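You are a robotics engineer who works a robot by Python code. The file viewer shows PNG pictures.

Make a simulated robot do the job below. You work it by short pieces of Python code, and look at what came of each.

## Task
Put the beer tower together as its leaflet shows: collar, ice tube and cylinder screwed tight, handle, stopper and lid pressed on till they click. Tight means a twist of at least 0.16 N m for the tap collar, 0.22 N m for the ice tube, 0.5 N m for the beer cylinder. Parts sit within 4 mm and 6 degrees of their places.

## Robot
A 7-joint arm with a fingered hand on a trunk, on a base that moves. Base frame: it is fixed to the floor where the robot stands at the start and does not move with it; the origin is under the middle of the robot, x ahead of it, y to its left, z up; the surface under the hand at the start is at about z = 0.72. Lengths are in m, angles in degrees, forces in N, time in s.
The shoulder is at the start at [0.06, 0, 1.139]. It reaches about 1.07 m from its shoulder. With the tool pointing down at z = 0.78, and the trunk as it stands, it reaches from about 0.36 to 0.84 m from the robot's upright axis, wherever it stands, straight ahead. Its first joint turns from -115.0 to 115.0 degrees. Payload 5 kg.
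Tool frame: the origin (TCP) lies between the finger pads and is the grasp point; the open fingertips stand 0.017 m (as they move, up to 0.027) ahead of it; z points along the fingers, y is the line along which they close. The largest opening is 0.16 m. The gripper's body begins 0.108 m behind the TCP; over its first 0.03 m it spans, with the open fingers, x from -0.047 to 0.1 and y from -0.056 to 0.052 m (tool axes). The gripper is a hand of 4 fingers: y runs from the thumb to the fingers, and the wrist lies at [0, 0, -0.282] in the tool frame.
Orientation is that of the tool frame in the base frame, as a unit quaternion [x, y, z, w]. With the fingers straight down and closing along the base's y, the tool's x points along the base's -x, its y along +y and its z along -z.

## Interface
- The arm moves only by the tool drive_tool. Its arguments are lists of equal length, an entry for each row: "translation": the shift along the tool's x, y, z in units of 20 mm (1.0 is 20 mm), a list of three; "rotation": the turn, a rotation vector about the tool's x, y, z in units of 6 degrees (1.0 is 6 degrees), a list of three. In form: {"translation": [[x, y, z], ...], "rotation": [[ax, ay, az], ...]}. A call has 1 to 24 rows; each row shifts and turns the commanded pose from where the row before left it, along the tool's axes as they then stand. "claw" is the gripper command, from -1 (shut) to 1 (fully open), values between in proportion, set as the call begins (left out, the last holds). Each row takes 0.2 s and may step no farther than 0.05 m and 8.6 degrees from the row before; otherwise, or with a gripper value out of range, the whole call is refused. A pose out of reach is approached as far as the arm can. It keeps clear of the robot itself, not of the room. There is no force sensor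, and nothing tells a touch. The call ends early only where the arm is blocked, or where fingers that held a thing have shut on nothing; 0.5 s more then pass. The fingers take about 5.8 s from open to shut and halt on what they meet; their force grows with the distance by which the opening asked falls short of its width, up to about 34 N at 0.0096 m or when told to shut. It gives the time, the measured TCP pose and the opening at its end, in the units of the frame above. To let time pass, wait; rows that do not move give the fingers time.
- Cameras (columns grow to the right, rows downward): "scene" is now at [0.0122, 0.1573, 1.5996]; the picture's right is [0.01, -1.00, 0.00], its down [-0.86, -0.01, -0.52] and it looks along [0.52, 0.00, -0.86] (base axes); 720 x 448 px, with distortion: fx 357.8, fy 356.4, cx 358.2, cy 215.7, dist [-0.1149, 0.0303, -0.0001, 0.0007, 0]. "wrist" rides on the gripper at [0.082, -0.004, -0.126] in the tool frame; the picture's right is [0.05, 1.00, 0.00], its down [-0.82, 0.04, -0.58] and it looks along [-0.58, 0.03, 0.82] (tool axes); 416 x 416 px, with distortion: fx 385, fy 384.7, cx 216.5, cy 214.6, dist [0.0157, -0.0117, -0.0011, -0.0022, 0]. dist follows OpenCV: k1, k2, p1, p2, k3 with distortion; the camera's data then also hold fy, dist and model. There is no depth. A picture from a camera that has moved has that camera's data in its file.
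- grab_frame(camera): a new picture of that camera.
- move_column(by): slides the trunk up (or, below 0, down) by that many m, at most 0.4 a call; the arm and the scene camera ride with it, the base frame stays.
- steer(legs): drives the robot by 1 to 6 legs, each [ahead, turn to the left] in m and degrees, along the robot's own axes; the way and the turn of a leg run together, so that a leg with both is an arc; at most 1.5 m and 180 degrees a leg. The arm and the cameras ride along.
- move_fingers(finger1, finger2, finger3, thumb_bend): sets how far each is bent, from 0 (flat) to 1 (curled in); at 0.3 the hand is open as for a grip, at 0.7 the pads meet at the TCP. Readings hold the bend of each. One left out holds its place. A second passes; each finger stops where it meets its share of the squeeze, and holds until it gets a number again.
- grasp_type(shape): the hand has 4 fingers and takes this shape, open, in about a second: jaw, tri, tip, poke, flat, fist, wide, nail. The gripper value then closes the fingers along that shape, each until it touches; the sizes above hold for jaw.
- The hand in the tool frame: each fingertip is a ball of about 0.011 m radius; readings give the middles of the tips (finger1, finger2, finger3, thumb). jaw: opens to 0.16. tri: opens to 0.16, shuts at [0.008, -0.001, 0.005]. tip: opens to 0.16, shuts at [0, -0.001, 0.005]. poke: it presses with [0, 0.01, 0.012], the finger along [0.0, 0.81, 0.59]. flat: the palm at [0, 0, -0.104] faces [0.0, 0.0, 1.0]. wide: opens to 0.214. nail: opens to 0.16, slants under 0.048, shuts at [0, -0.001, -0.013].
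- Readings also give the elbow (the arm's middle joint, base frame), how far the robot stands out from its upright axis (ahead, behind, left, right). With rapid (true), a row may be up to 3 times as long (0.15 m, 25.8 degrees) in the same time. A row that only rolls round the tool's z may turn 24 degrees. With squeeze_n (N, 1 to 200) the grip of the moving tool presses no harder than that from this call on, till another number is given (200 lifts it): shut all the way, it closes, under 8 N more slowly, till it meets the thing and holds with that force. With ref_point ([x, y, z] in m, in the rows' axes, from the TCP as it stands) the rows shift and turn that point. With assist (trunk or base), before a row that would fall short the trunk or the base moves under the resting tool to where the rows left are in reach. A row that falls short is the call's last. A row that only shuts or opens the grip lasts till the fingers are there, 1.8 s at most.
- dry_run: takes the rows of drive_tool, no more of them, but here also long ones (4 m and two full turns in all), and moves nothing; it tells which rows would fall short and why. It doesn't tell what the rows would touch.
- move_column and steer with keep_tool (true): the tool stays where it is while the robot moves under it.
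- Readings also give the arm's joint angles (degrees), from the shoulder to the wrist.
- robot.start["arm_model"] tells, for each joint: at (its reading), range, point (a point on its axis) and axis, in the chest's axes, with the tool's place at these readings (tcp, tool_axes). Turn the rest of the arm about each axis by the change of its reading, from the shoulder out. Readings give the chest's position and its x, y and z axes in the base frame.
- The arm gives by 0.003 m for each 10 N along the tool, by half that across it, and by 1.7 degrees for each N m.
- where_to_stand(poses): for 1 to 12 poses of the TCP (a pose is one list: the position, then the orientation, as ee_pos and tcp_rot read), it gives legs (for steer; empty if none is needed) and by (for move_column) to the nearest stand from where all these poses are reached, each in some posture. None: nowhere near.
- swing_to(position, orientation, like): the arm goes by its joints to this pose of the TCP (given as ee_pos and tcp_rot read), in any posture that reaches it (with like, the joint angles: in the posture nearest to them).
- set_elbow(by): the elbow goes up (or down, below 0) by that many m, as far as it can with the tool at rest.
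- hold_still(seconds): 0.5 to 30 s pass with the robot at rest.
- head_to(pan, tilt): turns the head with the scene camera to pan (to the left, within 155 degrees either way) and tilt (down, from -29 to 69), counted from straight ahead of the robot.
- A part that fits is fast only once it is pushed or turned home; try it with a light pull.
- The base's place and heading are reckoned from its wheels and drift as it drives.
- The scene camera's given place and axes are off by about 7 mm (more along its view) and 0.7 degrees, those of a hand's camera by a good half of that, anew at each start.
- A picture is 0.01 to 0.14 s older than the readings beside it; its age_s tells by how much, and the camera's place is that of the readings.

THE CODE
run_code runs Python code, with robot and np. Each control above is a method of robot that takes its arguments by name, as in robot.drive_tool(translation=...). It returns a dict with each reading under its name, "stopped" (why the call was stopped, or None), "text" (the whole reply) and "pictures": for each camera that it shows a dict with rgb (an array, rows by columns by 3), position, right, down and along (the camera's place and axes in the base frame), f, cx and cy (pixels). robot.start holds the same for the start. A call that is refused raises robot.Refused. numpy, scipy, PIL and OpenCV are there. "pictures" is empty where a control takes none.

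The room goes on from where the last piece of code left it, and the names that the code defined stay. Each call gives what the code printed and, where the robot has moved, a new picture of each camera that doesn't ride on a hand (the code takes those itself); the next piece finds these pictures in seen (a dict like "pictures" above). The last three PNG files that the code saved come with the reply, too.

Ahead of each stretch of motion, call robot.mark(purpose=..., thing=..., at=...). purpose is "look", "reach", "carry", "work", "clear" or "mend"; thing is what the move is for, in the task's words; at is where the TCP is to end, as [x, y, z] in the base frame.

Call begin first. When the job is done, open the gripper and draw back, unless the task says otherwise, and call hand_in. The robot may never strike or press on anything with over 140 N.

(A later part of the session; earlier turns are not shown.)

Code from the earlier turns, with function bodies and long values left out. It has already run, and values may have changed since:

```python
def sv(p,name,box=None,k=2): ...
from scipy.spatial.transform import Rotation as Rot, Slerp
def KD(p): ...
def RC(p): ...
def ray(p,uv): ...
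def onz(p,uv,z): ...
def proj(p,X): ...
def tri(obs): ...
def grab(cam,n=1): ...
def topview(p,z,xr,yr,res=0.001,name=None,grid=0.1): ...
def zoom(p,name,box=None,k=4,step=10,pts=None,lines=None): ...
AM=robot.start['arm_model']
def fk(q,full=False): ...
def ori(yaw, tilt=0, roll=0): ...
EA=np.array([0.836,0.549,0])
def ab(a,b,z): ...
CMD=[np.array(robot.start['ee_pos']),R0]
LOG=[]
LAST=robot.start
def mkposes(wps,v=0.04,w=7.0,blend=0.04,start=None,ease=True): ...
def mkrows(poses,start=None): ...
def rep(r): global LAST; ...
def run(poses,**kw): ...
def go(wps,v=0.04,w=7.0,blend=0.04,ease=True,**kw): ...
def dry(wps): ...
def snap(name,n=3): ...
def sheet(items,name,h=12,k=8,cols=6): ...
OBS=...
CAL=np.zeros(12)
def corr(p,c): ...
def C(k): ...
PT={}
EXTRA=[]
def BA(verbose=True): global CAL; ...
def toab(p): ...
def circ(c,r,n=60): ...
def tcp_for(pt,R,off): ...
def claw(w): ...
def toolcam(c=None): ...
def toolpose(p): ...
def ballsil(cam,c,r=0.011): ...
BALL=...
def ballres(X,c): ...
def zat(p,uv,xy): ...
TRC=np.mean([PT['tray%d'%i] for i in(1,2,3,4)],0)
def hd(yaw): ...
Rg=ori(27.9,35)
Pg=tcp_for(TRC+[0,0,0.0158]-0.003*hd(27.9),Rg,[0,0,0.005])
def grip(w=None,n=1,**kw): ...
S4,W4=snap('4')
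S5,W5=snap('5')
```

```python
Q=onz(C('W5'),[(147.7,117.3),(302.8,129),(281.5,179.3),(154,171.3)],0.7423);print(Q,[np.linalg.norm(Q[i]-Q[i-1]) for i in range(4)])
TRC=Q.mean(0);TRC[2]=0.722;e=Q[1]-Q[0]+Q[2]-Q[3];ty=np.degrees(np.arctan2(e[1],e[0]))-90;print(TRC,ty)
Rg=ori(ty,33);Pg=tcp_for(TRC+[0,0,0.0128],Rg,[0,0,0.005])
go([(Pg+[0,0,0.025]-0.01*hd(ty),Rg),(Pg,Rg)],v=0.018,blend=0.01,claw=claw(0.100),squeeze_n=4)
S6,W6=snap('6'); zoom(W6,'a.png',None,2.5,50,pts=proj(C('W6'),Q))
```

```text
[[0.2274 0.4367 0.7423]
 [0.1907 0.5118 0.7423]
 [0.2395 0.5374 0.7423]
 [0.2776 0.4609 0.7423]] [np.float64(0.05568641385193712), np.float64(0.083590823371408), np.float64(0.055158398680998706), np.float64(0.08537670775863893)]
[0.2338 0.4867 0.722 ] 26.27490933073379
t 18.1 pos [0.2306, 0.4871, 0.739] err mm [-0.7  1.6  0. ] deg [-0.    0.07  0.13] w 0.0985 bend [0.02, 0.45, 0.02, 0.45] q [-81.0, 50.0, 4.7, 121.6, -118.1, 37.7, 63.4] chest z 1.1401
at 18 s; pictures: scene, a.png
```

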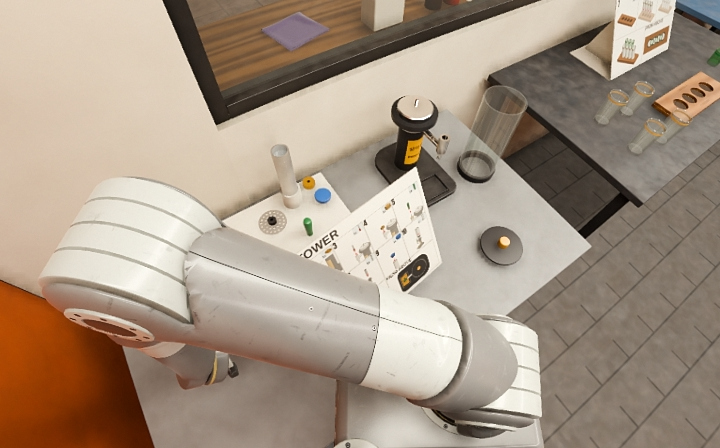

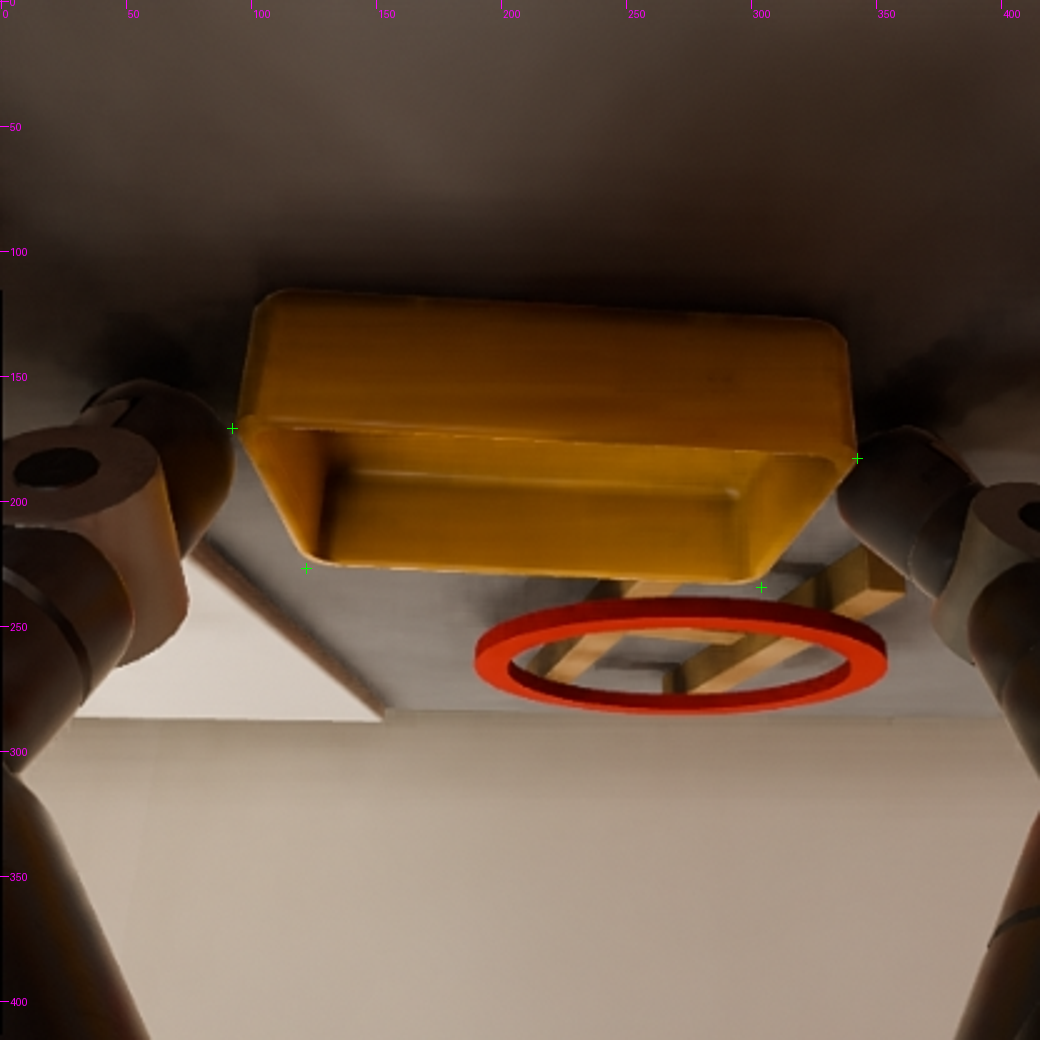

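```python
grip(0.081,squeeze_n=5)
S7,W7=snap('7'); zoom(W7,'a.png',None,2.5,50,pts=proj(C('W7'),Q))
```

```text
t 19.4 pos [0.2303, 0.4874, 0.7392] err mm [-1.   1.9  0.2] deg [0.11 0.07 0.18] w 0.0825 bend [0.09, 0.51, 0.1, 0.48] q [-81.0, 50.0, 4.7, 121.6, -118.1, 37.8, 63.3] chest z 1.1401  
  tips [[0.0304, 0.1156, -0.0083], [-0.0001, 0.0488, 0.0057], [-0.0298, 0.1147, -0.0068], [0.0005, -0.0565, 0.0043]]
at 19 s; pictures: scene, a.png
```

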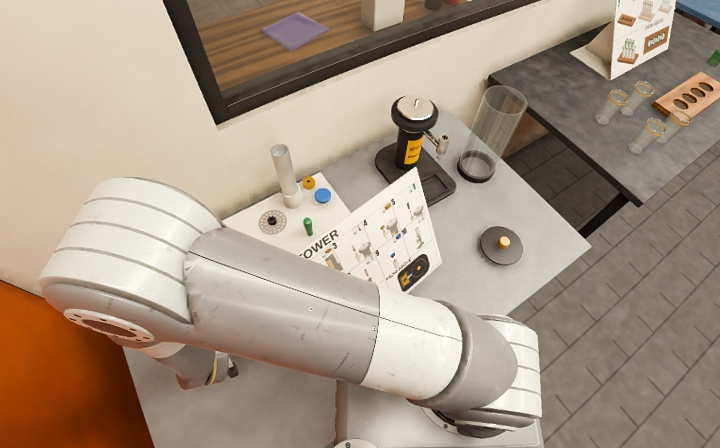

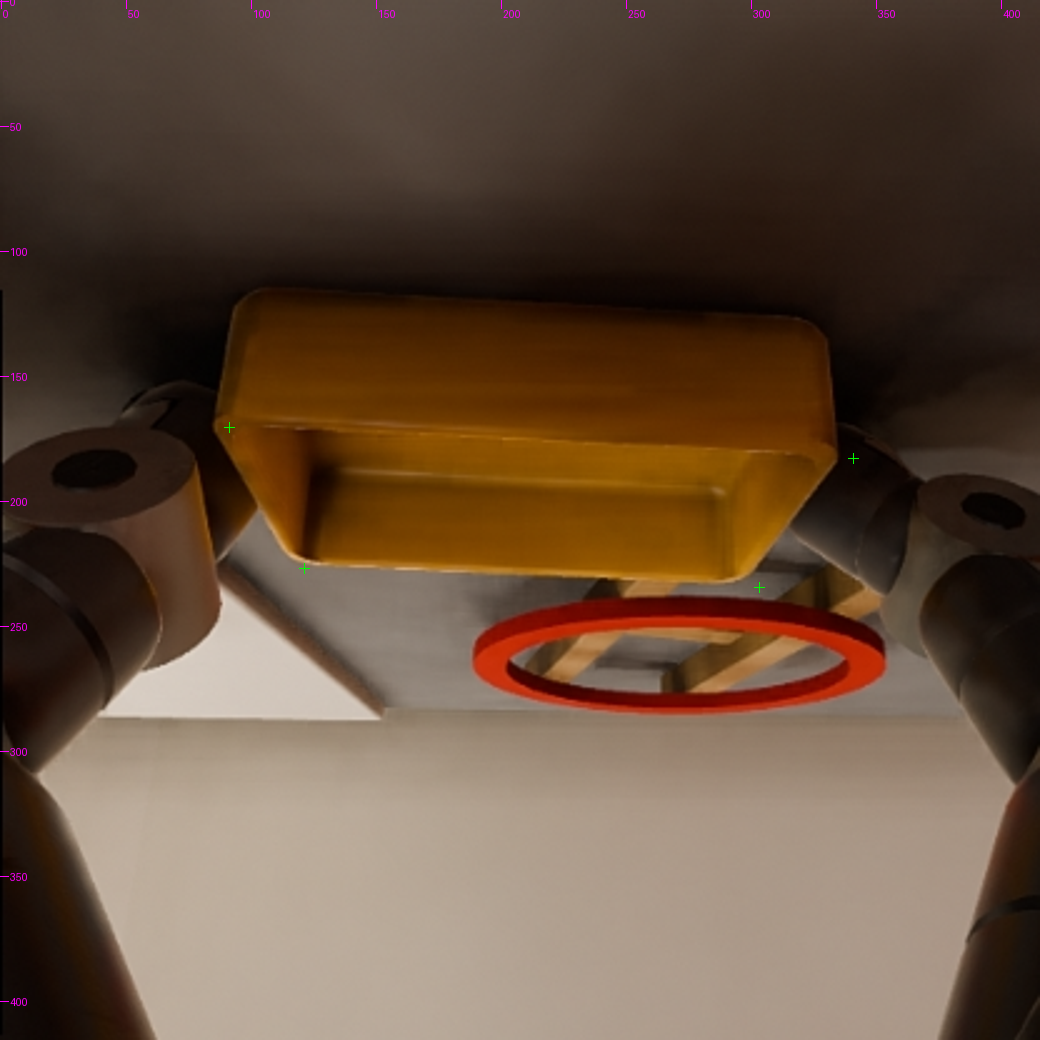

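```python
robot.mark(purpose='carry',thing='drip tray',at=[0.613,-0.054,0.751])
PgT,RgT=Pg.copy(),Rg
go([(Pg+[0,0,0.06]+0.008*hd(118),Rg)],v=0.02)
print(LAST['fingertips'])
S8,W8=snap('8'); zoom(W8,'a.png',None,2.5,50)
```

```text
t 20.8 pos [0.2275, 0.4929, 0.7989] err mm [-0.1  0.3 -0.1] deg [-0.03  0.18  0.13] w 0.0819 bend [0.21, 0.51, 0.2, 0.48] q [-80.8, 41.3, 5.6, 123.6, -106.1, 36.3, 51.1] chest z 1.1401  
[[0.0304, 0.103, 0.0001], [-0.0001, 0.0488, 0.0057], [-0.0294, 0.1034, 0.0004], [-0.0001, -0.0566, 0.0041]]
at 21 s; pictures: scene, a.png
```

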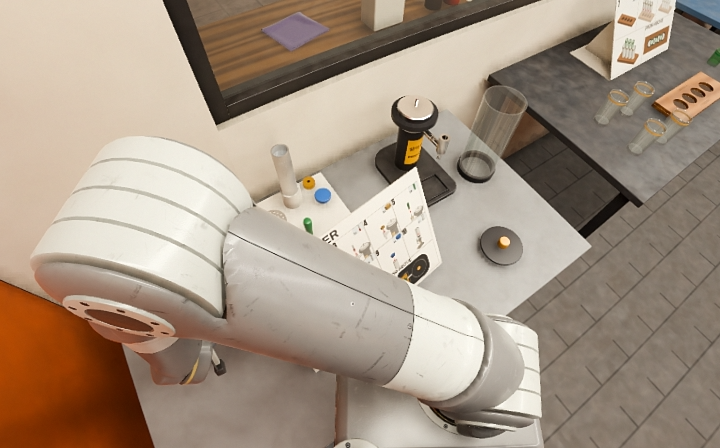

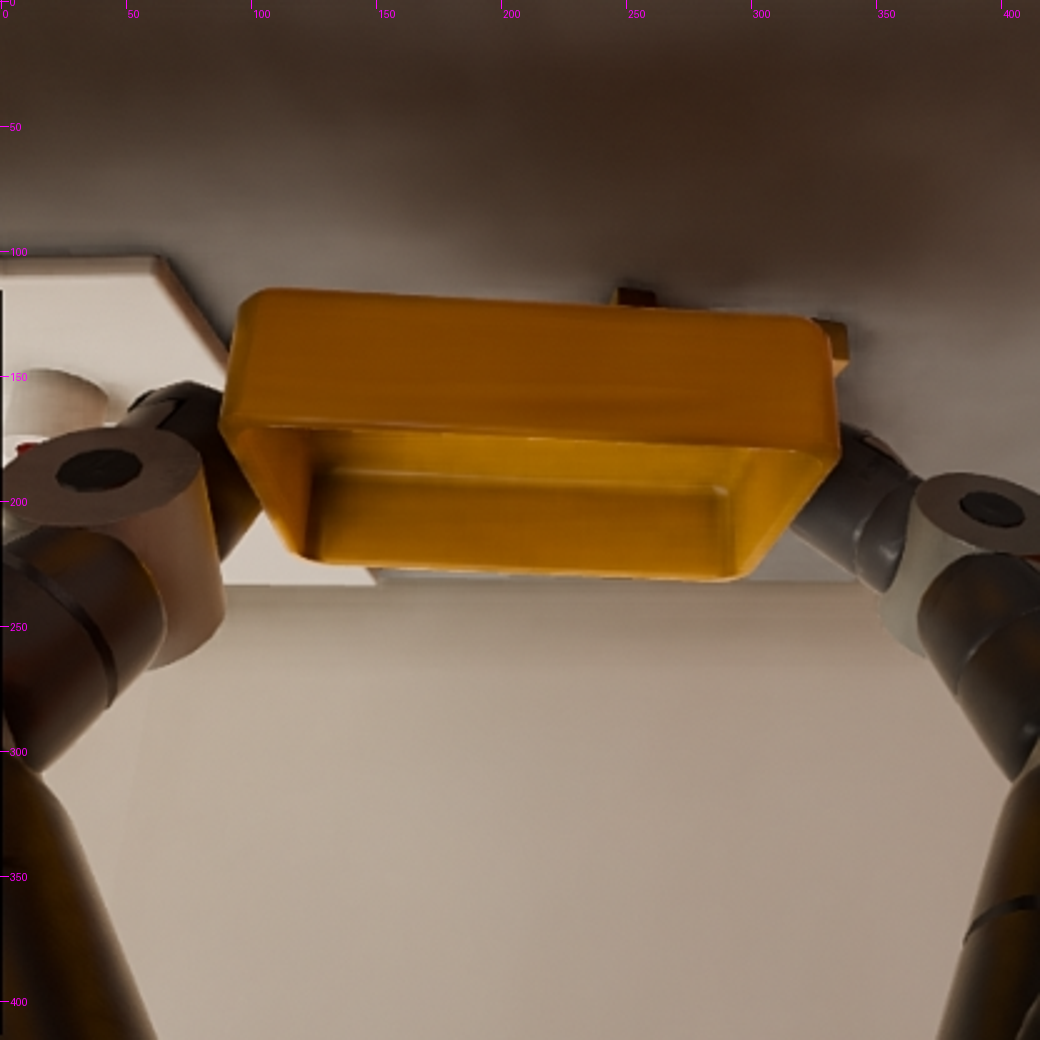

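```python
w=grab('wrist'); zoom(w,'b.png',None,1.5,50)
def fing(**kw):
    r=rep(robot.move_fingers(**kw)); print('  tips',r['fingertips']); return r
fing(finger1=0.02,finger3=0.02,finger2=0.54,thumb_bend=0.51)
S9,W9=snap('9'); zoom(W9,'a.png',None,2.5,50)
```

```text
t 21.7 pos [0.2275, 0.493, 0.7988] err mm [-0.1  0.4 -0.2] deg [-0.03  0.18  0.13] w 0.1521 bend [0.14, 0.49, 0.14, 0.51] q [-80.8, 41.4, 5.5, 123.6, -106.1, 36.4, 51.2] chest z 1.1401  
  tips [[0.0301, 0.1115, -0.0049], [-0.0006, 0.0529, 0.0068], [-0.0296, 0.1108, -0.0047], [0.0001, -0.0523, 0.0046]]
at 22 s; pictures: scene, b.png, a.png
```

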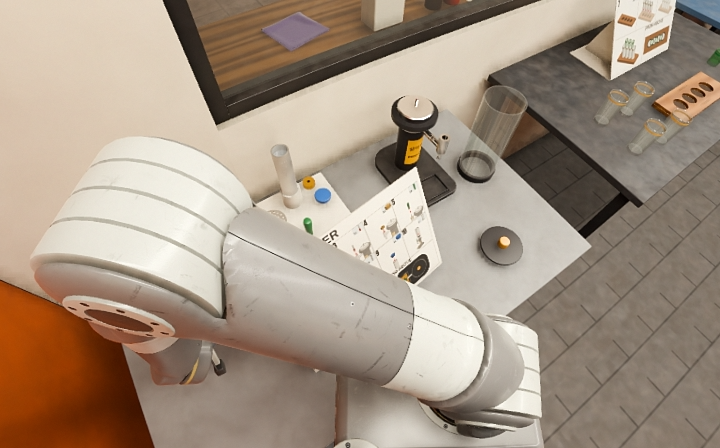

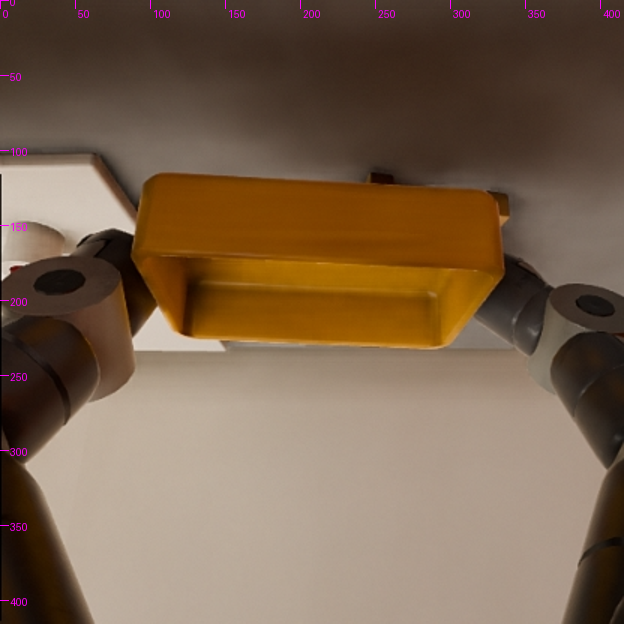

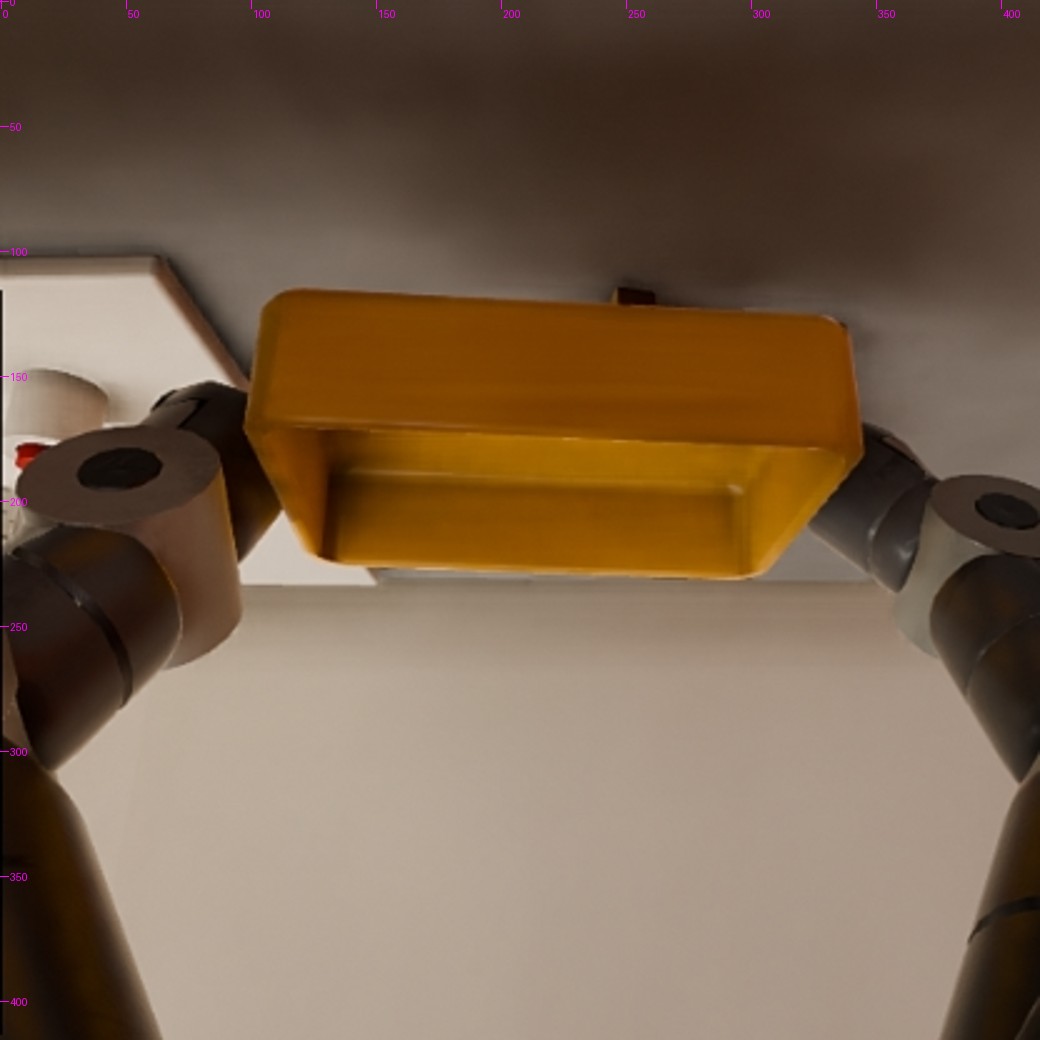

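```python
FC=np.array([0.616,-0.054,0.733]);Rp=ori(32.3,33)
pre=FC-0.105*hd(32.3)-0.035*hd(122.3)
wps=[([0.26,0.50,0.98],ori(27,33)),([0.33,0.46,1.055],ori(28,33)),([0.50,0.25,1.06],ori(30,33)),([0.545,0.0,1.06],Rp),([pre[0],pre[1],1.04],Rp)]
d=dry(wps+[(pre+[0,0,0.06],Rp),(FC+[0,0,0.017],Rp)])
if 'every row is in reach' in d['text']:
    go(wps,v=0.038,blend=0.05);print(LAST['fingertips'])
    S10,W10=snap('10'); zoom(W10,'a.png',None,2.5,50)
```

```text
every row is in reach
fingertips at the last pose, as now bent (base frame): [[0.534, 0.026, 0.738], [0.592, -0.006, 0.744], [0.576, 0.052, 0.77], [0.647, -0.097, 0.746]]
t 28.5 pos [0.5454, -0.0244, 1.0546] err mm [ 0.8  2.9 -1. ] deg [ 0.19 -0.08 -0.13] w 0.1529 bend [0.12, 0.49, 0.12, 0.51] q [-86.3, -9.7, -99.1, 130.1, 22.6, 32.9, -170.3] chest z 1.1396  
t 29.5 pos [0.5464, -0.1147, 1.0439] err mm [ 0.5 25.   3.9] deg [-0.32  0.26 -0.04] w 0.1529 bend [0.12, 0.49, 0.12, 0.51] q [-89.7, -17.9, -111.5, 124.7, 10.7, 36.8, -172.8] chest z 1.139  
[[0.0302, 0.1132, -0.0058], [-0.0006, 0.0529, 0.0068], [-0.03, 0.1129, -0.0061], [0.0002, -0.0524, 0.0054]]
at 29 s; pictures: scene, a.png
```

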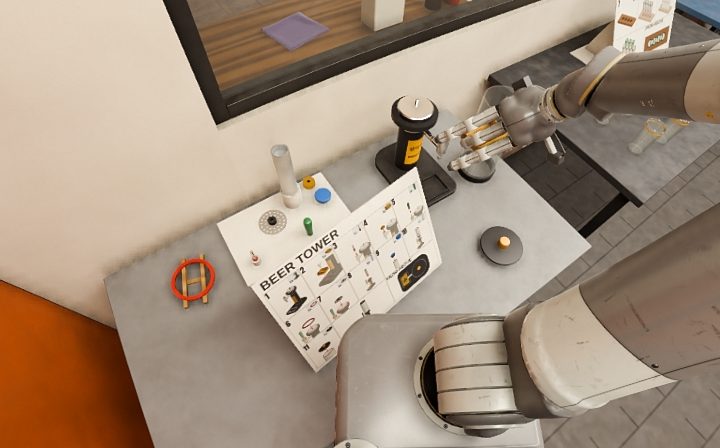

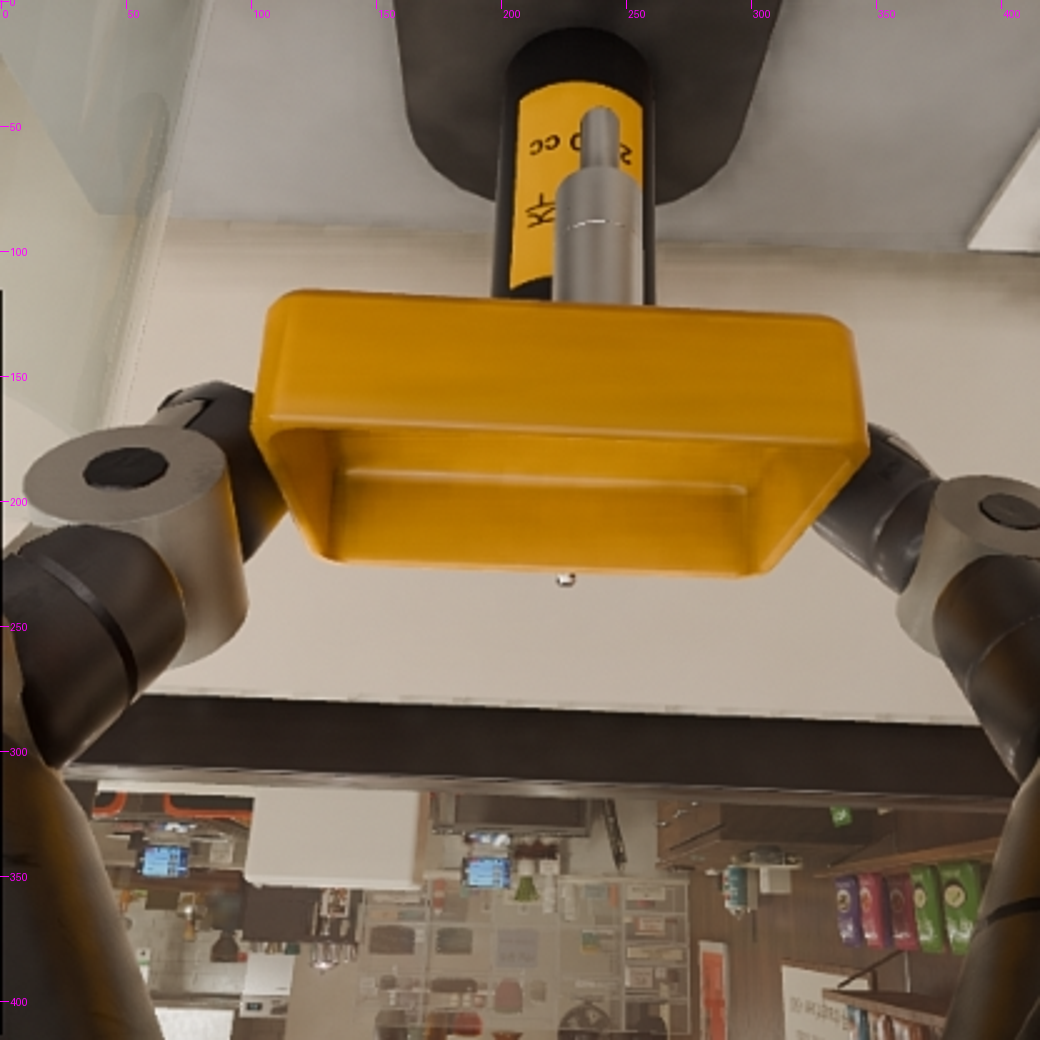

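```python
print(LAST['text']); print(LAST.keys())
RNG=np.array(AM['range'])
def fkw(q,cz=None,full=False):
    o=np.array(LAST['chest position'],float);A=np.array(LAST['chest axes']).T
    if cz is not None:o[2]=cz
    P,R,pts,axs=fk(q,True);P=A@P+o;R=A@R;pts=pts@A.T+o;axs=axs@A.T
    return (P,R,pts,axs) if full else (P,R)
def ik(P,R,q0,cz=None,it=60,fix=None):
    q=np.array(q0,float)
    for i in range(it):
        p,r,pts,axs=fkw(q,cz,True);e=np.r_[np.array(P)-p,0.3*Rot.from_matrix(R.as_matrix()@r.T).as_rotvec()]
        if np.linalg.norm(e)<1e-5:break
        J=np.r_[np.cross(axs,p-pts).T,0.3*axs.T]
        if fix is not None:J[:,fix]=0
        dq=J.T@np.linalg.solve(J@J.T+1e-5*np.eye(6),e);m=np.abs(dq).max()
        q+=np.degrees(dq*min(1,0.3/m))
    return q,np.linalg.norm(e)
def selfmotion(P,R,q0,cz=None,n=14,step=12):
    q,e=ik(P,R,q0,cz);out=[q]
    for sg in(1,-1):
        qq=q.copy();prev=None
        for i in range(n):
            p,r,pts,axs=fkw(qq,cz,True);J=np.r_[np.cross(axs,p-pts).T,0.3*axs.T];v=np.linalg.svd(J)[2][-1]
            v=v*np.sign(v[2])*sg if prev is None else v*np.sign(v@prev);prev=v
            qq,e=ik(P,R,qq+v*step,cz);out=out+[qq] if sg>0 else [qq]+out
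    for qq in out: print(np.round(qq),'elbow',np.round(fkw(qq,cz,True)[2][3],2),'OK' if np.all((qq>RNG[:,0])&(qq<RNG[:,1])) else '')
q=LAST['joint angles']
selfmotion(LAST['ee_pos'],Rp,q,n=10,step=18);print()
selfmotion(pre+[0,0,0.06],Rp,[30,25,0,130,40,20,-170],n=5,step=18);print()
selfmotion(FC+[0,0,0.017],Rp,[30,25,0,130,40,20,-170],n=5,step=18)
```

```text
time: 29.5
ee_pos: [0.5464, -0.1147, 1.0439]
tcp_rot: [-0.267, 0.922, 0.077, 0.27]
gripper_width: 0.1529
shape: fingers
bend: [0.12, 0.49, 0.12, 0.51]
fingertips: [[0.0302, 0.1132, -0.0058], [-0.0006, 0.0529, 0.0068], [-0.03, 0.1129, -0.0061], [0.0002, -0.0524, 0.0054]]
joint angles: [-89.7, -17.9, -111.5, 124.7, 10.7, 36.8, -172.8]
elbow: [0.0939, -0.1334, 1.5028]
out of reach, approached as far as the arm can: row 3 (row 3: joint 2, 7 at its end (1 is at the shoulder); short by 0.011 m and 1.0 degrees)
joints allow a turn about the tool's z of: [360.0, 0.0]
trunk travel left (down, up): [-0.748, 0.242]
robot x, y, heading: [0.0002, 0.0005, -0.2]
stands out: [0.597, 0.302, 0.345, 0.345]
chest position: [-0.0004, -0.0004, 1.139]
chest axes: [[1.0, 0.0001, 0.0001], [-0.0001, 1.0, -0.0003], [-0.0001, 0.0003, 1.0]]
head pan, tilt: [0.5, 58.8]
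dict_keys(['stopped', 'text', 'time', 'ee_pos', 'tcp_rot', 'gripper_width', 'shape', 'bend', 'fingertips', 'joint angles', 'elbow', 'out of reach, approached as far as the arm can', "joints allow a turn about the tool's z of", 'trunk travel left (down, up)', 'robot x, y, heading', 'stands out', 'chest position', 'chest axes', 'head pan, tilt', 'pictures'])
[-201.  -13. -234.  125.   43.   56. -209.] elbow [0.17 0.01 1.51] 
[-190.  -10. -222.  125.   41.   53. -206.] elbow [ 0.16 -0.01  1.51] 
[-178.   -9. -209.  125.   39.   51. -203.] elbow [ 0.15 -0.02  1.52] 
[-166.   -8. -196.  125.   37.   49. -201.] elbow [ 0.15 -0.03  1.52] 
[-154.   -8. -183.  125.   35.   47. -199.] elbow [ 0.14 -0.04  1.52] 
[-142.   -8. -170.  125.   34.   46. -197.] elbow [ 0.14 -0.05  1.52] 
[-130.   -8. -157.  125.   32.   44. -194.] elbow [ 0.13 -0.06  1.52] 
[-118.   -9. -144.  125.   29.   43. -191.] elbow [ 0.12 -0.07  1.52] 
[-107.  -11. -132.  125.   25.   41. -187.] elbow [ 0.12 -0.09  1.51] 
[ -97.  -14. -121.  125.   19.   39. -181.] elbow [ 0.11 -0.11  1.51] 
[ -90.  -18. -111.  125.   11.   36. -173.] elbow [ 0.1  -0.14  1.5 ] 
[ -85.  -23. -104.  125.    0.   35. -163.] elbow [ 0.08 -0.16  1.49] 
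[ -83.  -29.  -99.  125.  -12.   35. -152.] elbow [ 0.07 -0.19  1.48] 
[ -81.  -34.  -95.  125.  -24.   36. -142.] elbow [ 0.06 -0.22  1.46] 
[ -81.  -40.  -92.  125.  -37.   38. -132.] elbow [ 0.06 -0.25  1.43] 
[ -81.  -47.  -88.  125.  -50.   42. -123.] elbow [ 0.05 -0.28  1.4 ] 
[ -81.  -55.  -85.  125.  -63.   49. -116.] elbow [ 0.05 -0.32  1.37] 
[ -82.  -63.  -81.  125.  -75.   57. -112.] elbow [ 0.05 -0.34  1.32] 
[ -84.  -72.  -77.  125.  -85.   67. -110.] elbow [ 0.06 -0.37  1.27] 
[ -87.  -81.  -73.  125.  -96.   77. -110.] elbow [ 0.07 -0.38  1.21] 
[ -90.  -90.  -69.  125. -105.   88. -112.] elbow [ 0.09 -0.39  1.16] 

[  28.   42.   -4.  124.   85.   37. -253.] elbow [ 0.31 -0.14  1.4 ] 
[  39.   42.    8.  124.   84.   29. -252.] elbow [ 0.29 -0.18  1.4 ] 
[  49.   44.   19.  124.   82.   20. -249.] elbow [ 0.26 -0.22  1.39] 
[  58.   47.   29.  124.   78.   13. -244.] elbow [ 0.24 -0.25  1.38] 
[  63.   49.   35.  124.   69.    7. -236.] elbow [ 0.22 -0.27  1.37] 
[  66.   50.   38.  124.   57.    5. -223.] elbow [ 0.21 -0.28  1.36] 
[  67.   51.   39.  124.   44.    4. -211.] elbow [ 0.21 -0.29  1.36] 
[  68.   52.   40.  124.   31.    3. -198.] elbow [ 0.2  -0.29  1.35] 
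[  69.   52.   41.  124.   19.    3. -186.] elbow [ 0.2  -0.29  1.35] 
[  69.   53.   41.  124.    6.    3. -173.] elbow [ 0.2  -0.3   1.35] 
[  70.   53.   42.  124.   -7.    3. -161.] elbow [ 0.2  -0.3   1.35] OK

[  49.   58.   35.  117.   -6.   -6. -145.] elbow [ 0.3  -0.24  1.32] OK
[  50.   58.   36.  117.    6.   -6. -159.] elbow [ 0.3  -0.25  1.32] OK
[  51.   59.   37.  117.   18.   -6. -172.] elbow [ 0.3  -0.26  1.31] OK
[  52.   60.   39.  117.   31.   -7. -184.] elbow [ 0.29 -0.26  1.31] 
[  54.   61.   41.  117.   43.   -8. -197.] elbow [ 0.29 -0.27  1.3 ] 
[  56.   63.   43.  117.   55.  -10. -210.] elbow [ 0.28 -0.28  1.29] 
[  60.   66.   47.  117.   66.  -14. -221.] elbow [ 0.27 -0.3   1.27] 
[  64.   71.   53.  117.   74.  -22. -230.] elbow [ 0.25 -0.32  1.24] 
[  70.   79.   60.  117.   78.  -32. -236.] elbow [ 0.22 -0.35  1.19] 
[  75.   89.   67.  117.   81.  -43. -240.] elbow [ 0.2  -0.36  1.13] 
[  78.   99.   74.  117.   82.  -56. -242.] elbow [ 0.17 -0.36  1.07]
at 29 s; pictures: none, as the robot has not moved
```

```python
def run(poses,**kw):
    r=None
    for i in range(0,len(poses),24):
        ch=poses[i:i+24]; T,A=mkrows(ch); r=robot.drive_tool(translation=T,rotation=A,**kw); kw.pop('claw',None)
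        CMD[0],CMD[1]=np.array(ch[-1][0]),ch[-1][1]; rep(r)
        odd=[k for k in r if k not in STD]
        if r['stopped'] or odd: print(r['text']); raise RuntimeError('move ended short')
    return r
STD=set(LOG[0][0].keys())
def swingsim(q0,q1,n=9):
    for t in np.linspace(0,1,n):
        q=np.array(q0)*(1-t)+np.array(q1)*t;P,R,pts,_=fkw(q,None,True)
        hp=P+np.array([[0.03,0.125,0],[-0.03,0.125,0],[0,-0.09,0],[0.1,0,-0.11],[0,0,0.03]])@R.T
        print(np.round(q),'tcp',np.round(P,3),'z',np.round(R[:,2],2),'y',np.round(R[:,1],2),'min z',round(hp[:,2].min(),3),'elbow',np.round(pts[3],2))
Pt=np.array([0.535,-0.15,1.06])
for g in([90,40,85,125,-37,38,-132],[90,55,90,125,-63,49,-116]):
    q1,e=ik(Pt,Rp,g,fix=1);print(q1,e);swingsim(LAST['joint angles'],q1)
```

```text
[ 104.3704   40.       89.2495  122.4385  -33.6911   42.9421 -140.7142] 2.199594300930095e-07
[ -90.  -18. -112.  125.   11.   37. -173.] tcp [ 0.546 -0.116  1.045] z [ 0.46  0.29 -0.84] y [-0.53  0.85 -0.  ] min z 1.019 elbow [ 0.1  -0.13  1.5 ]
[ -65.  -11.  -86.  124.    5.   38. -169.] tcp [ 0.544 -0.135  1.096] z [ 0.49  0.13 -0.86] y [-0.53  0.83 -0.18] min z 1.059 elbow [ 0.07 -0.08  1.52]
[ -41.   -3.  -61.  124.   -0.   38. -165.] tcp [ 0.538 -0.146  1.096] z [ 0.44 -0.02 -0.9 ] y [-0.54  0.79 -0.28] min z 1.051 elbow [ 0.08 -0.03  1.53]
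[ -17.    4.  -36.  124.   -6.   39. -161.] tcp [ 0.527 -0.155  1.053] z [ 0.32 -0.11 -0.94] y [-0.58  0.76 -0.28] min z 1.013 elbow [ 0.12 -0.01  1.52]
[   7.   11.  -11.  124.  -11.   40. -157.] tcp [ 0.508 -0.158  0.989] z [ 0.17 -0.11 -0.98] y [-0.62  0.76 -0.19] min z 0.959 elbow [ 0.17 -0.02  1.51]
[  32.   18.   14.  123.  -17.   41. -153.] tcp [ 0.489 -0.146  0.933] z [ 0.07 -0.01 -1.  ] y [-0.63  0.78 -0.06] min z 0.903 elbow [ 0.2  -0.08  1.49]
[  56.   26.   39.  123.  -23.   41. -149.] tcp [ 0.489 -0.124  0.916] z [ 0.08  0.14 -0.99] y [-0.62  0.79  0.06] min z 0.886 elbow [ 0.19 -0.15  1.48]
[  80.   33.   64.  123.  -28.   42. -145.] tcp [ 0.512 -0.117  0.957] z [ 0.22  0.26 -0.94] y [-0.59  0.8   0.09] min z 0.929 elbow [ 0.13 -0.21  1.46]
[ 104.   40.   89.  122.  -34.   43. -141.] tcp [ 0.535 -0.15   1.06 ] z [ 0.46  0.29 -0.84] y [-0.53  0.85 -0.  ] min z 1.035 elbow [ 0.04 -0.25  1.44]
[ 103.3383   55.       96.6106  122.4451  -59.1489   52.8239 -124.7983] 1.4760585992041112e-07
[ -90.  -18. -112.  125.   11.   37. -173.] tcp [ 0.546 -0.116  1.045] z [ 0.46  0.29 -0.84] y [-0.53  0.85 -0.  ] min z 1.019 elbow [ 0.1  -0.13  1.5 ]
[ -66.   -9.  -85.  124.    2.   39. -167.] tcp [ 0.539 -0.131  1.09 ] z [ 0.46  0.1  -0.88] y [-0.55  0.81 -0.19] min z 1.053 elbow [ 0.07 -0.07  1.52]
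[ -41.    0.  -59.  124.   -7.   41. -161.] tcp [ 0.526 -0.141  1.074] z [ 0.35 -0.08 -0.94] y [-0.59  0.76 -0.28] min z 1.032 elbow [ 0.1  -0.01  1.53]
[ -17.    9.  -33.  124.  -15.   43. -155.] tcp [ 0.503 -0.152  1.011] z [ 0.16 -0.18 -0.97] y [-0.65  0.72 -0.24] min z 0.98 elbow [0.16 0.01 1.52]
[   7.   19.   -7.  124.  -24.   45. -149.] tcp [ 0.469 -0.15   0.931] z [-0.04 -0.17 -0.98] y [-0.69  0.72 -0.1 ] min z 0.902 elbow [ 0.22 -0.02  1.49]
[  31.   28.   19.  123.  -33.   47. -143.] tcp [ 0.442 -0.124  0.87 ] z [-0.15 -0.05 -0.99] y [-0.69  0.72  0.07] min z 0.841 elbow [ 0.25 -0.1   1.46]
[  55.   37.   45.  123.  -42.   49. -137.] tcp [ 0.45  -0.088  0.86 ] z [-0.12  0.14 -0.98] y [-0.67  0.72  0.18] min z 0.831 elbow [ 0.23 -0.19  1.43]
[  79.   46.   71.  123.  -50.   51. -131.] tcp [ 0.496 -0.084  0.922] z [ 0.1   0.29 -0.95] y [-0.64  0.75  0.16] min z 0.894 elbow [ 0.15 -0.28  1.4 ]
[ 103.   55.   97.  122.  -59.   53. -125.] tcp [ 0.535 -0.15   1.06 ] z [ 0.46  0.29 -0.84] y [-0.53  0.85 -0.  ] min z 1.035 elbow [ 0.03 -0.32  1.36]
at 29 s; pictures: none, as the robot has not moved
```

```python
q0=np.array(LAST['joint angles'])
def minz(q0,q1):
    m=9
    for t in np.linspace(0,1,15):
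        P,R=fkw(q0*(1-t)+q1*t);m=min(m,(P+np.array([[0.03,0.125,0],[-0.03,0.125,0],[0,-0.09,0],[0.1,0,-0.11],[0,0,0.03]])@R.T)[:,2].min())
    return m
for Pt in([0.52,-0.15,1.07],[0.52,-0.15,1.10],[0.52,-0.16,1.13]):
  for yaw in(15,25):
    for q1_ in(45,65,80):
        q1,e=ik(Pt,ori(yaw,33),[q1_,12,q1_-25,125,10,38,-160],fix=0);print(Pt,yaw,np.round(q1),round(minz(q0,q1),3))
```

```text
[0.52, -0.15, 1.07] 15 [  45.   -0.   14.  130.   34.   40. -180.] 1.019
[0.52, -0.15, 1.07] 15 [  65.   -0.   34.  130.   34.   40. -180.] 1.019
[0.52, -0.15, 1.07] 15 [  80.   -1.   49.  130.   34.   40. -181.] 1.019
[0.52, -0.15, 1.07] 25 [  45.    3.   12.  127.   31.   48. -193.] 1.019
[0.52, -0.15, 1.07] 25 [  65.    3.   32.  127.   30.   47. -191.] 1.019
[0.52, -0.15, 1.07] 25 [  80.    4.   48.  127.   29.   46. -190.] 1.019
[0.52, -0.15, 1.1] 15 [  45.   -3.   13.  128.   29.   45. -177.] 1.019
[0.52, -0.15, 1.1] 15 [  65.   -4.   33.  128.   30.   46. -179.] 1.019
[0.52, -0.15, 1.1] 15 [  80.   -4.   47.  128.   32.   47. -180.] 1.019
[0.52, -0.15, 1.1] 25 [  45.    0.   11.  124.   27.   52. -190.] 1.019
[0.52, -0.15, 1.1] 25 [  65.    0.   31.  124.   27.   52. -190.] 1.019
[0.52, -0.15, 1.1] 25 [  80.    0.   46.  124.   27.   52. -190.] 1.019
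[0.52, -0.16, 1.13] 15 [  45.   -4.   12.  124.   25.   50. -175.] 1.019
[0.52, -0.16, 1.13] 15 [  65.   -5.   31.  124.   27.   52. -178.] 1.019
[0.52, -0.16, 1.13] 15 [  80.   -6.   45.  124.   29.   53. -180.] 1.019
[0.52, -0.16, 1.13] 25 [  45.   -1.   10.  121.   23.   58. -188.] 1.019
[0.52, -0.16, 1.13] 25 [  65.   -1.   30.  121.   24.   58. -189.] 1.019
[0.52, -0.16, 1.13] 25 [  80.   -2.   44.  121.   24.   58. -190.] 1.019
at 29 s; pictures: none, as the robot has not moved
```

```python
Pt=np.array([0.52,-0.155,1.10]);Rt=ori(15,33)
q1,e=ik(Pt,Rt,[100,14,75,125,10,42,-160],fix=1);print(q1,e,minz(q0,q1))
Pt=np.array([0.535,-0.155,1.07])
for q2_ in(8,12,16):
    q1,e=ik(Pt,Rt,[100,q2_,75,125,10,42,-160],fix=1);print(q1,e,minz(q0,q1))
q1,e=ik(Pt,Rt,[100,12,75,125,10,42,-160],fix=1);swingsim(q0,q1)
def swing(P,R,like):
    r=robot.swing_to(position=[float(v) for v in P],orientation=R.as_quat().tolist(),like=[float(v) for v in like]);CMD[0],CMD[1]=np.array(P,float),R;rep(r)
    if r['stopped'] or [k for k in r if k not in STD]: print(r['text'])
    return r
if minz(q0,q1)>0.998 and q1[6]>-171 and q1[0]<108:
    robot.mark(purpose='carry',thing='drip tray',at=[0.613,-0.054,0.751])
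    swing(Pt,Rt,q1)
    S11,W11=snap('11'); zoom(W11,'a.png',None,2.5,50)
```

```text
[ 128.9337   14.      104.0575  127.2599    5.7431   37.1373 -153.2908] 1.0866107146686756e-08 1.0105737231464174
[ 106.2032    8.       79.074   127.535    21.1475   34.5135 -166.2096] 6.360950018903239e-07 1.0193376228664064
[ 109.5675   12.       84.3155  127.5352   13.1388   32.4889 -158.2295] 1.1542723983515909e-07 1.0125507867293126
[ 110.7685   16.       87.3935  127.5358    4.1748   31.1526 -149.6501] 1.962364661165496e-07 0.9923085702816017
[ -90.  -18. -112.  125.   11.   37. -173.] tcp [ 0.546 -0.116  1.045] z [ 0.46  0.29 -0.84] y [-0.53  0.85 -0.  ] min z 1.019 elbow [ 0.1  -0.13  1.5 ]
[ -65.  -14.  -87.  125.   11.   36. -171.] tcp [ 0.549 -0.133  1.103] z [ 0.55  0.2  -0.81] y [-0.48  0.87 -0.11] min z 1.071 elbow [ 0.06 -0.1   1.51]
[ -40.  -10.  -63.  125.   11.   36. -169.] tcp [ 0.547 -0.143  1.131] z [ 0.58  0.1  -0.81] y [-0.44  0.88 -0.2 ] min z 1.089 elbow [ 0.04 -0.06  1.52]
[ -15.   -7.  -38.  126.   12.   35. -167.] tcp [ 0.544 -0.15   1.128] z [ 0.56  0.02 -0.83] y [-0.41  0.88 -0.25] min z 1.082 elbow [ 0.05 -0.03  1.53]
[  10.   -3.  -14.  126.   12.   35. -166.] tcp [ 0.541 -0.155  1.102] z [ 0.51 -0.02 -0.86] y [-0.39  0.89 -0.25] min z 1.058 elbow [ 0.08 -0.01  1.53]
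[  35.    1.   11.  126.   12.   34. -164.] tcp [ 0.535 -0.158  1.068] z [ 0.45 -0.01 -0.89] y [-0.37  0.91 -0.2 ] min z 1.031 elbow [ 0.1  -0.02  1.53]
[  60.    5.   35.  127.   13.   34. -162.] tcp [ 0.531 -0.156  1.043] z [ 0.43  0.04 -0.9 ] y [-0.34  0.93 -0.12] min z 1.016 elbow [ 0.11 -0.04  1.52]
[  85.    8.   60.  127.   13.   33. -160.] tcp [ 0.531 -0.153  1.041] z [ 0.45  0.1  -0.89] y [-0.3   0.95 -0.04] min z 1.015 elbow [ 0.1  -0.07  1.52]
[ 110.   12.   84.  128.   13.   32. -158.] tcp [ 0.535 -0.155  1.07 ] z [ 0.53  0.14 -0.84] y [-0.26  0.97 -0.  ] min z 1.045 elbow [ 0.07 -0.09  1.52]
at 29 s; pictures: none, as the robot has not moved
```

```python
Pt=np.array([0.565,-0.135,1.07]);Rt=ori(15,33)
q1,e=ik(Pt,Rt,[85,12,60,125,10,42,-160],fix=1);print(q1,minz(q0,q1));swingsim(q0,q1)
if minz(q0,q1)>0.998 and q1[6]>-170 and q1[0]<100:
    robot.mark(purpose='carry',thing='drip tray',at=[0.613,-0.054,0.751])
    swing(Pt,Rt,q1)
    S11,W11=snap('11'); zoom(W11,'a.png',None,2.5,50)
```

```text
[  93.7295   12.       72.9648  124.8343   11.5396   30.7154 -152.0931] 1.0193376228664064
[ -90.  -18. -112.  125.   11.   37. -173.] tcp [ 0.546 -0.116  1.045] z [ 0.46  0.29 -0.84] y [-0.53  0.85 -0.  ] min z 1.019 elbow [ 0.1  -0.13  1.5 ]
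[ -67.  -14.  -88.  125.   11.   36. -170.] tcp [ 0.552 -0.13   1.102] z [ 0.55  0.2  -0.81] y [-0.48  0.87 -0.11] min z 1.071 elbow [ 0.06 -0.1   1.51]
[ -44.  -10.  -65.  125.   11.   35. -168.] tcp [ 0.554 -0.138  1.133] z [ 0.58  0.11 -0.81] y [-0.44  0.88 -0.2 ] min z 1.091 elbow [ 0.05 -0.06  1.52]
[ -21.   -7.  -42.  125.   11.   35. -165.] tcp [ 0.556 -0.142  1.135] z [ 0.57  0.03 -0.82] y [-0.41  0.88 -0.25] min z 1.088 elbow [ 0.05 -0.03  1.53]
[   2.   -3.  -19.  125.   11.   34. -162.] tcp [ 0.557 -0.144  1.114] z [ 0.53 -0.01 -0.85] y [-0.39  0.89 -0.26] min z 1.068 elbow [ 0.08 -0.01  1.53]
[  25.    1.    4.  125.   11.   33. -160.] tcp [ 0.557 -0.144  1.082] z [ 0.48 -0.01 -0.88] y [-0.37  0.9  -0.22] min z 1.042 elbow [ 0.1  -0.02  1.53]
[  48.    5.   27.  125.   11.   32. -157.] tcp [ 0.556 -0.142  1.055] z [ 0.45  0.03 -0.89] y [-0.34  0.93 -0.15] min z 1.024 elbow [ 0.12 -0.04  1.52]
[  71.    8.   50.  125.   11.   31. -155.] tcp [ 0.559 -0.137  1.048] z [ 0.47  0.09 -0.88] y [-0.3   0.95 -0.06] min z 1.022 elbow [ 0.11 -0.07  1.52]
[  94.   12.   73.  125.   12.   31. -152.] tcp [ 0.565 -0.135  1.07 ] z [ 0.53  0.14 -0.84] y [-0.26  0.97 -0.  ] min z 1.045 elbow [ 0.09 -0.09  1.52]
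Traceback (most recent call last):
  File "code23", line 6, in <module>
    swing(Pt,Rt,q1)
    ~~~~~^^^^^^^^^^
  File "code22", line 9, in swing
    r=robot.swing_to(position=[float(v) for v in P],orientation=R.as_quat().tolist(),like=[float(v) for v in like]);CMD[0],CMD[1]=np.array(P,float),R;rep(r)
Refused: it found no way there; nothing moved
at 29 s; pictures: scene
```

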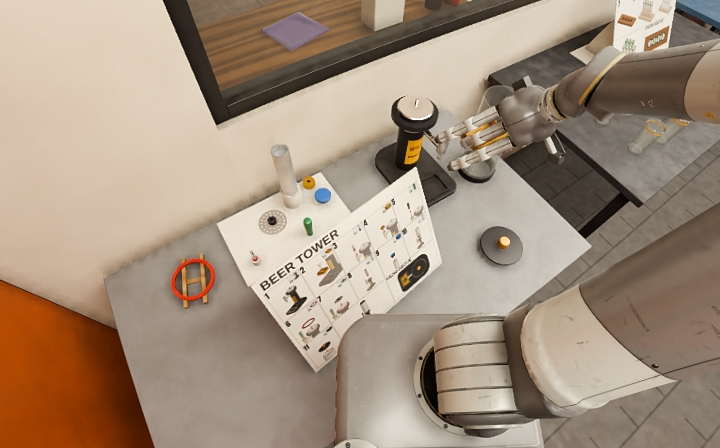

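```python
def sync():
    P,R=toolpose(grab('wrist'));CMD[0],CMD[1]=P,R;print('sync',P,LAST['ee_pos'])
sync()
def dry2(wps,v=0.045,w=8):
    ps=mkposes(wps,v,w,0.04,None,False)
    while len(ps)>24: v*=1.1;w*=1.1;ps=mkposes(wps,v,w,0.04,None,False)
    T,A=mkrows(ps); r=robot.dry_run(translation=T,rotation=A); print(len(ps),'rows:',r['text']); return 'every row is in reach' in r['text']
print(robot.dry_run(translation=[[0,0,0]],rotation=[[0,0,0]])['text'],CMD[0]+CMD[1].apply(LAST['fingertips']))
dry2([(pre+[0,0,0.06],Rp),(FC+[0,0,0.017],Rp)])
dry2([([0.55,-0.13,1.04],ori(0,33)),(pre+[0,0,0.2],ori(0,33)),(pre+[0,0,0.06],Rp),(FC+[0,0,0.017],Rp)])
dry2([([0.55,-0.13,1.06],ori(-15,33)),([0.55,-0.13,1.04],ori(-15,15)),(pre+[0,0,0.2],ori(10,25)),(pre+[0,0,0.06],Rp),(FC+[0,0,0.017],Rp)])
```

```text
sync [ 0.5461 -0.1163  1.0458] [0.5464, -0.1147, 1.0439]
every row is in reach
fingertips at the last pose, as now bent (base frame): [[0.462, -0.035, 1.032], [0.522, -0.069, 1.037], [0.505, -0.008, 1.064], [0.576, -0.158, 1.039]] [[ 0.4615 -0.0359  1.0342]
 [ 0.5214 -0.0694  1.0403]
 [ 0.5043 -0.0091  1.067 ]
 [ 0.5764 -0.1592  1.0413]]
9 rows: would fall short: row 1, 2, 3, 4, 5, 6, 7, 8, 9 (row 1: joint 2, 7 at its end (1 is at the shoulder); short by 0.032 m and 1.0 degrees; another posture of the arm reaches the last pose; with assist the robot looks for a place from which the rows are in reach)
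fingertips at the last pose, as now bent (base frame): [[0.532, 0.026, 0.736], [0.591, -0.008, 0.741], [0.574, 0.053, 0.768], [0.646, -0.098, 0.743]]
14 rows: would fall short: row 7, 8, 9, 10, 11, 12, 13, 14 (row 7: joint 1, 2 at its end (1 is at the shoulder); short by 0.03 m and 2.0 degrees; another posture of the arm reaches the last pose; with assist the robot looks for a place from which the rows are in reach)
fingertips at the last pose, as now bent (base frame): [[0.532, 0.026, 0.736], [0.591, -0.008, 0.741], [0.574, 0.053, 0.768], [0.646, -0.097, 0.743]]
18 rows: would fall short: row 11, 12, 13, 14, 15, 16, 17, 18 (row 11: joint 1, 2 at its end (1 is at the shoulder); short by 0.03 m and 7.0 degrees; another posture of the arm reaches the last pose; with assist the robot looks for a place from which the rows are in reach)
fingertips at the last pose, as now bent (base frame): [[0.532, 0.026, 0.736], [0.591, -0.008, 0.741], [0.574, 0.053, 0.768], [0.646, -0.097, 0.743]]
at 29 s; pictures: scene
```

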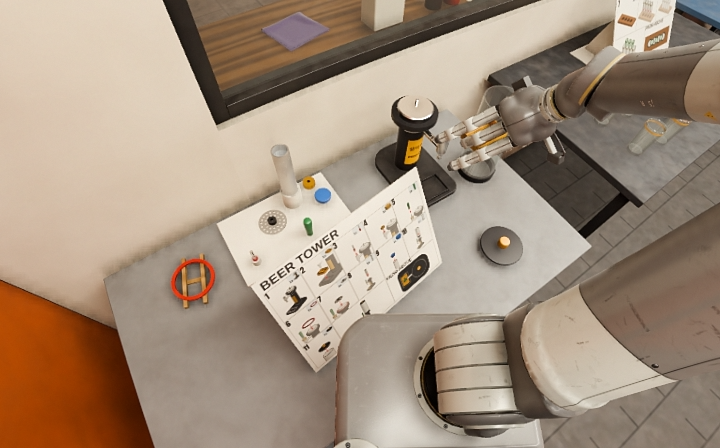

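```python
done=False
for Pt,Rt,g in [([0.58,-0.13,1.09],ori(15,22),[55,14,35,115,0,45,-145]),([0.60,-0.12,1.10],ori(15,15),[35,18,15,110,0,55,-145]),([0.58,-0.14,1.12],ori(15,25),[75,14,50,115,0,45,-145])]:
    q1,e=ik(Pt,Rt,g,fix=0);m=minz(q0,q1);print(np.round(q1),m)
    if m>1.0:
        try: swing(Pt,Rt,q1);done=True;break
        except robot.Refused as ex: print(ex)
if done: S11,W11=snap('11'); zoom(W11,'a.png',None,2.5,50)
```

```text
[  55.    9.   37.  113.   -3.   48. -143.] 1.0193376228664064
it found no way there; nothing moved
[  35.   13.   21.  104.  -12.   60. -138.] 1.0193376228664064
it found no way there; nothing moved
[  75.    8.   56.  112.   -2.   50. -145.] 1.0193376228664064
it found no way there; nothing moved
at 29 s; pictures: scene
```

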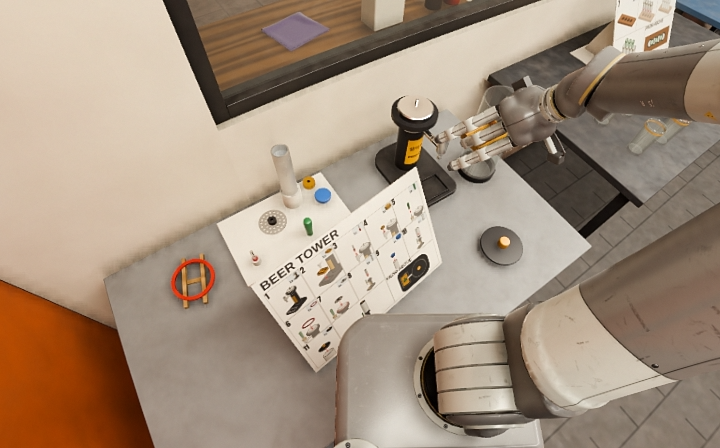

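```python
robot.mark(purpose='mend',thing='drip tray',at=[0.56,-0.135,1.08])
def sync():
    # the dry run reports where the commanded pose puts the fingertips
    P,R=toolpose(grab('wrist'));CMD[0],CMD[1]=np.array(LAST['ee_pos']),Rot.from_quat(LAST['tcp_rot']);print('sync',P,LAST['ee_pos'])
sync()
wps=[([0.55,-0.13,1.09],ori(5,30))]
if dry2(wps):
    go(wps);q0=np.array(LAST['joint angles'])
    for Pt,Rt,g in [([0.565,-0.135,1.07],ori(15,33),[90,12,70,125,10,31,-152]),([0.56,-0.135,1.05],ori(15,28),[60,14,40,125,0,35,-145])]:
        q1,e=ik(Pt,Rt,g,fix=0);m=minz(q0,q1);print(np.round(q1),m)
        if m>1.0:
            try: swing(Pt,Rt,q1);done=True;break
            except robot.Refused as ex: print(ex)
S11,W11=snap('11'); zoom(W11,'a.png',None,2.5,50)
```

```text
sync [ 0.5461 -0.1163  1.0458] [0.5464, -0.1147, 1.0439]
4 rows: every row is in reach
fingertips at the last pose, as now bent (base frame): [[0.512, -0.021, 1.08], [0.549, -0.078, 1.083], [0.564, -0.016, 1.11], [0.557, -0.183, 1.085]]
t 31.1 pos [0.5493, -0.1304, 1.0889] err mm [-0.7 -0.4 -1.1] deg [-0.15  0.2  -0.06] w 0.1529 bend [0.12, 0.49, 0.12, 0.51] q [-83.2, 4.1, -107.2, 126.0, 23.6, 37.7, -152.5] chest z 1.1382  
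[  90.    9.   68.  125.   17.   32. -157.] 0.9958119988586277
[  60.    8.   38.  124.   16.   35. -157.] 1.008059685009174
t 39.0 pos [0.5594, -0.1358, 1.0495] err mm [-0.6 -0.8 -0.5] deg [-0.02  0.21  0.17] w 0.1529 bend [0.12, 0.49, 0.12, 0.51] q [56.1, 7.4, 33.4, 123.5, 17.1, 35.6, -158.3] chest z 1.1386
at 39 s; pictures: scene, a.png
```

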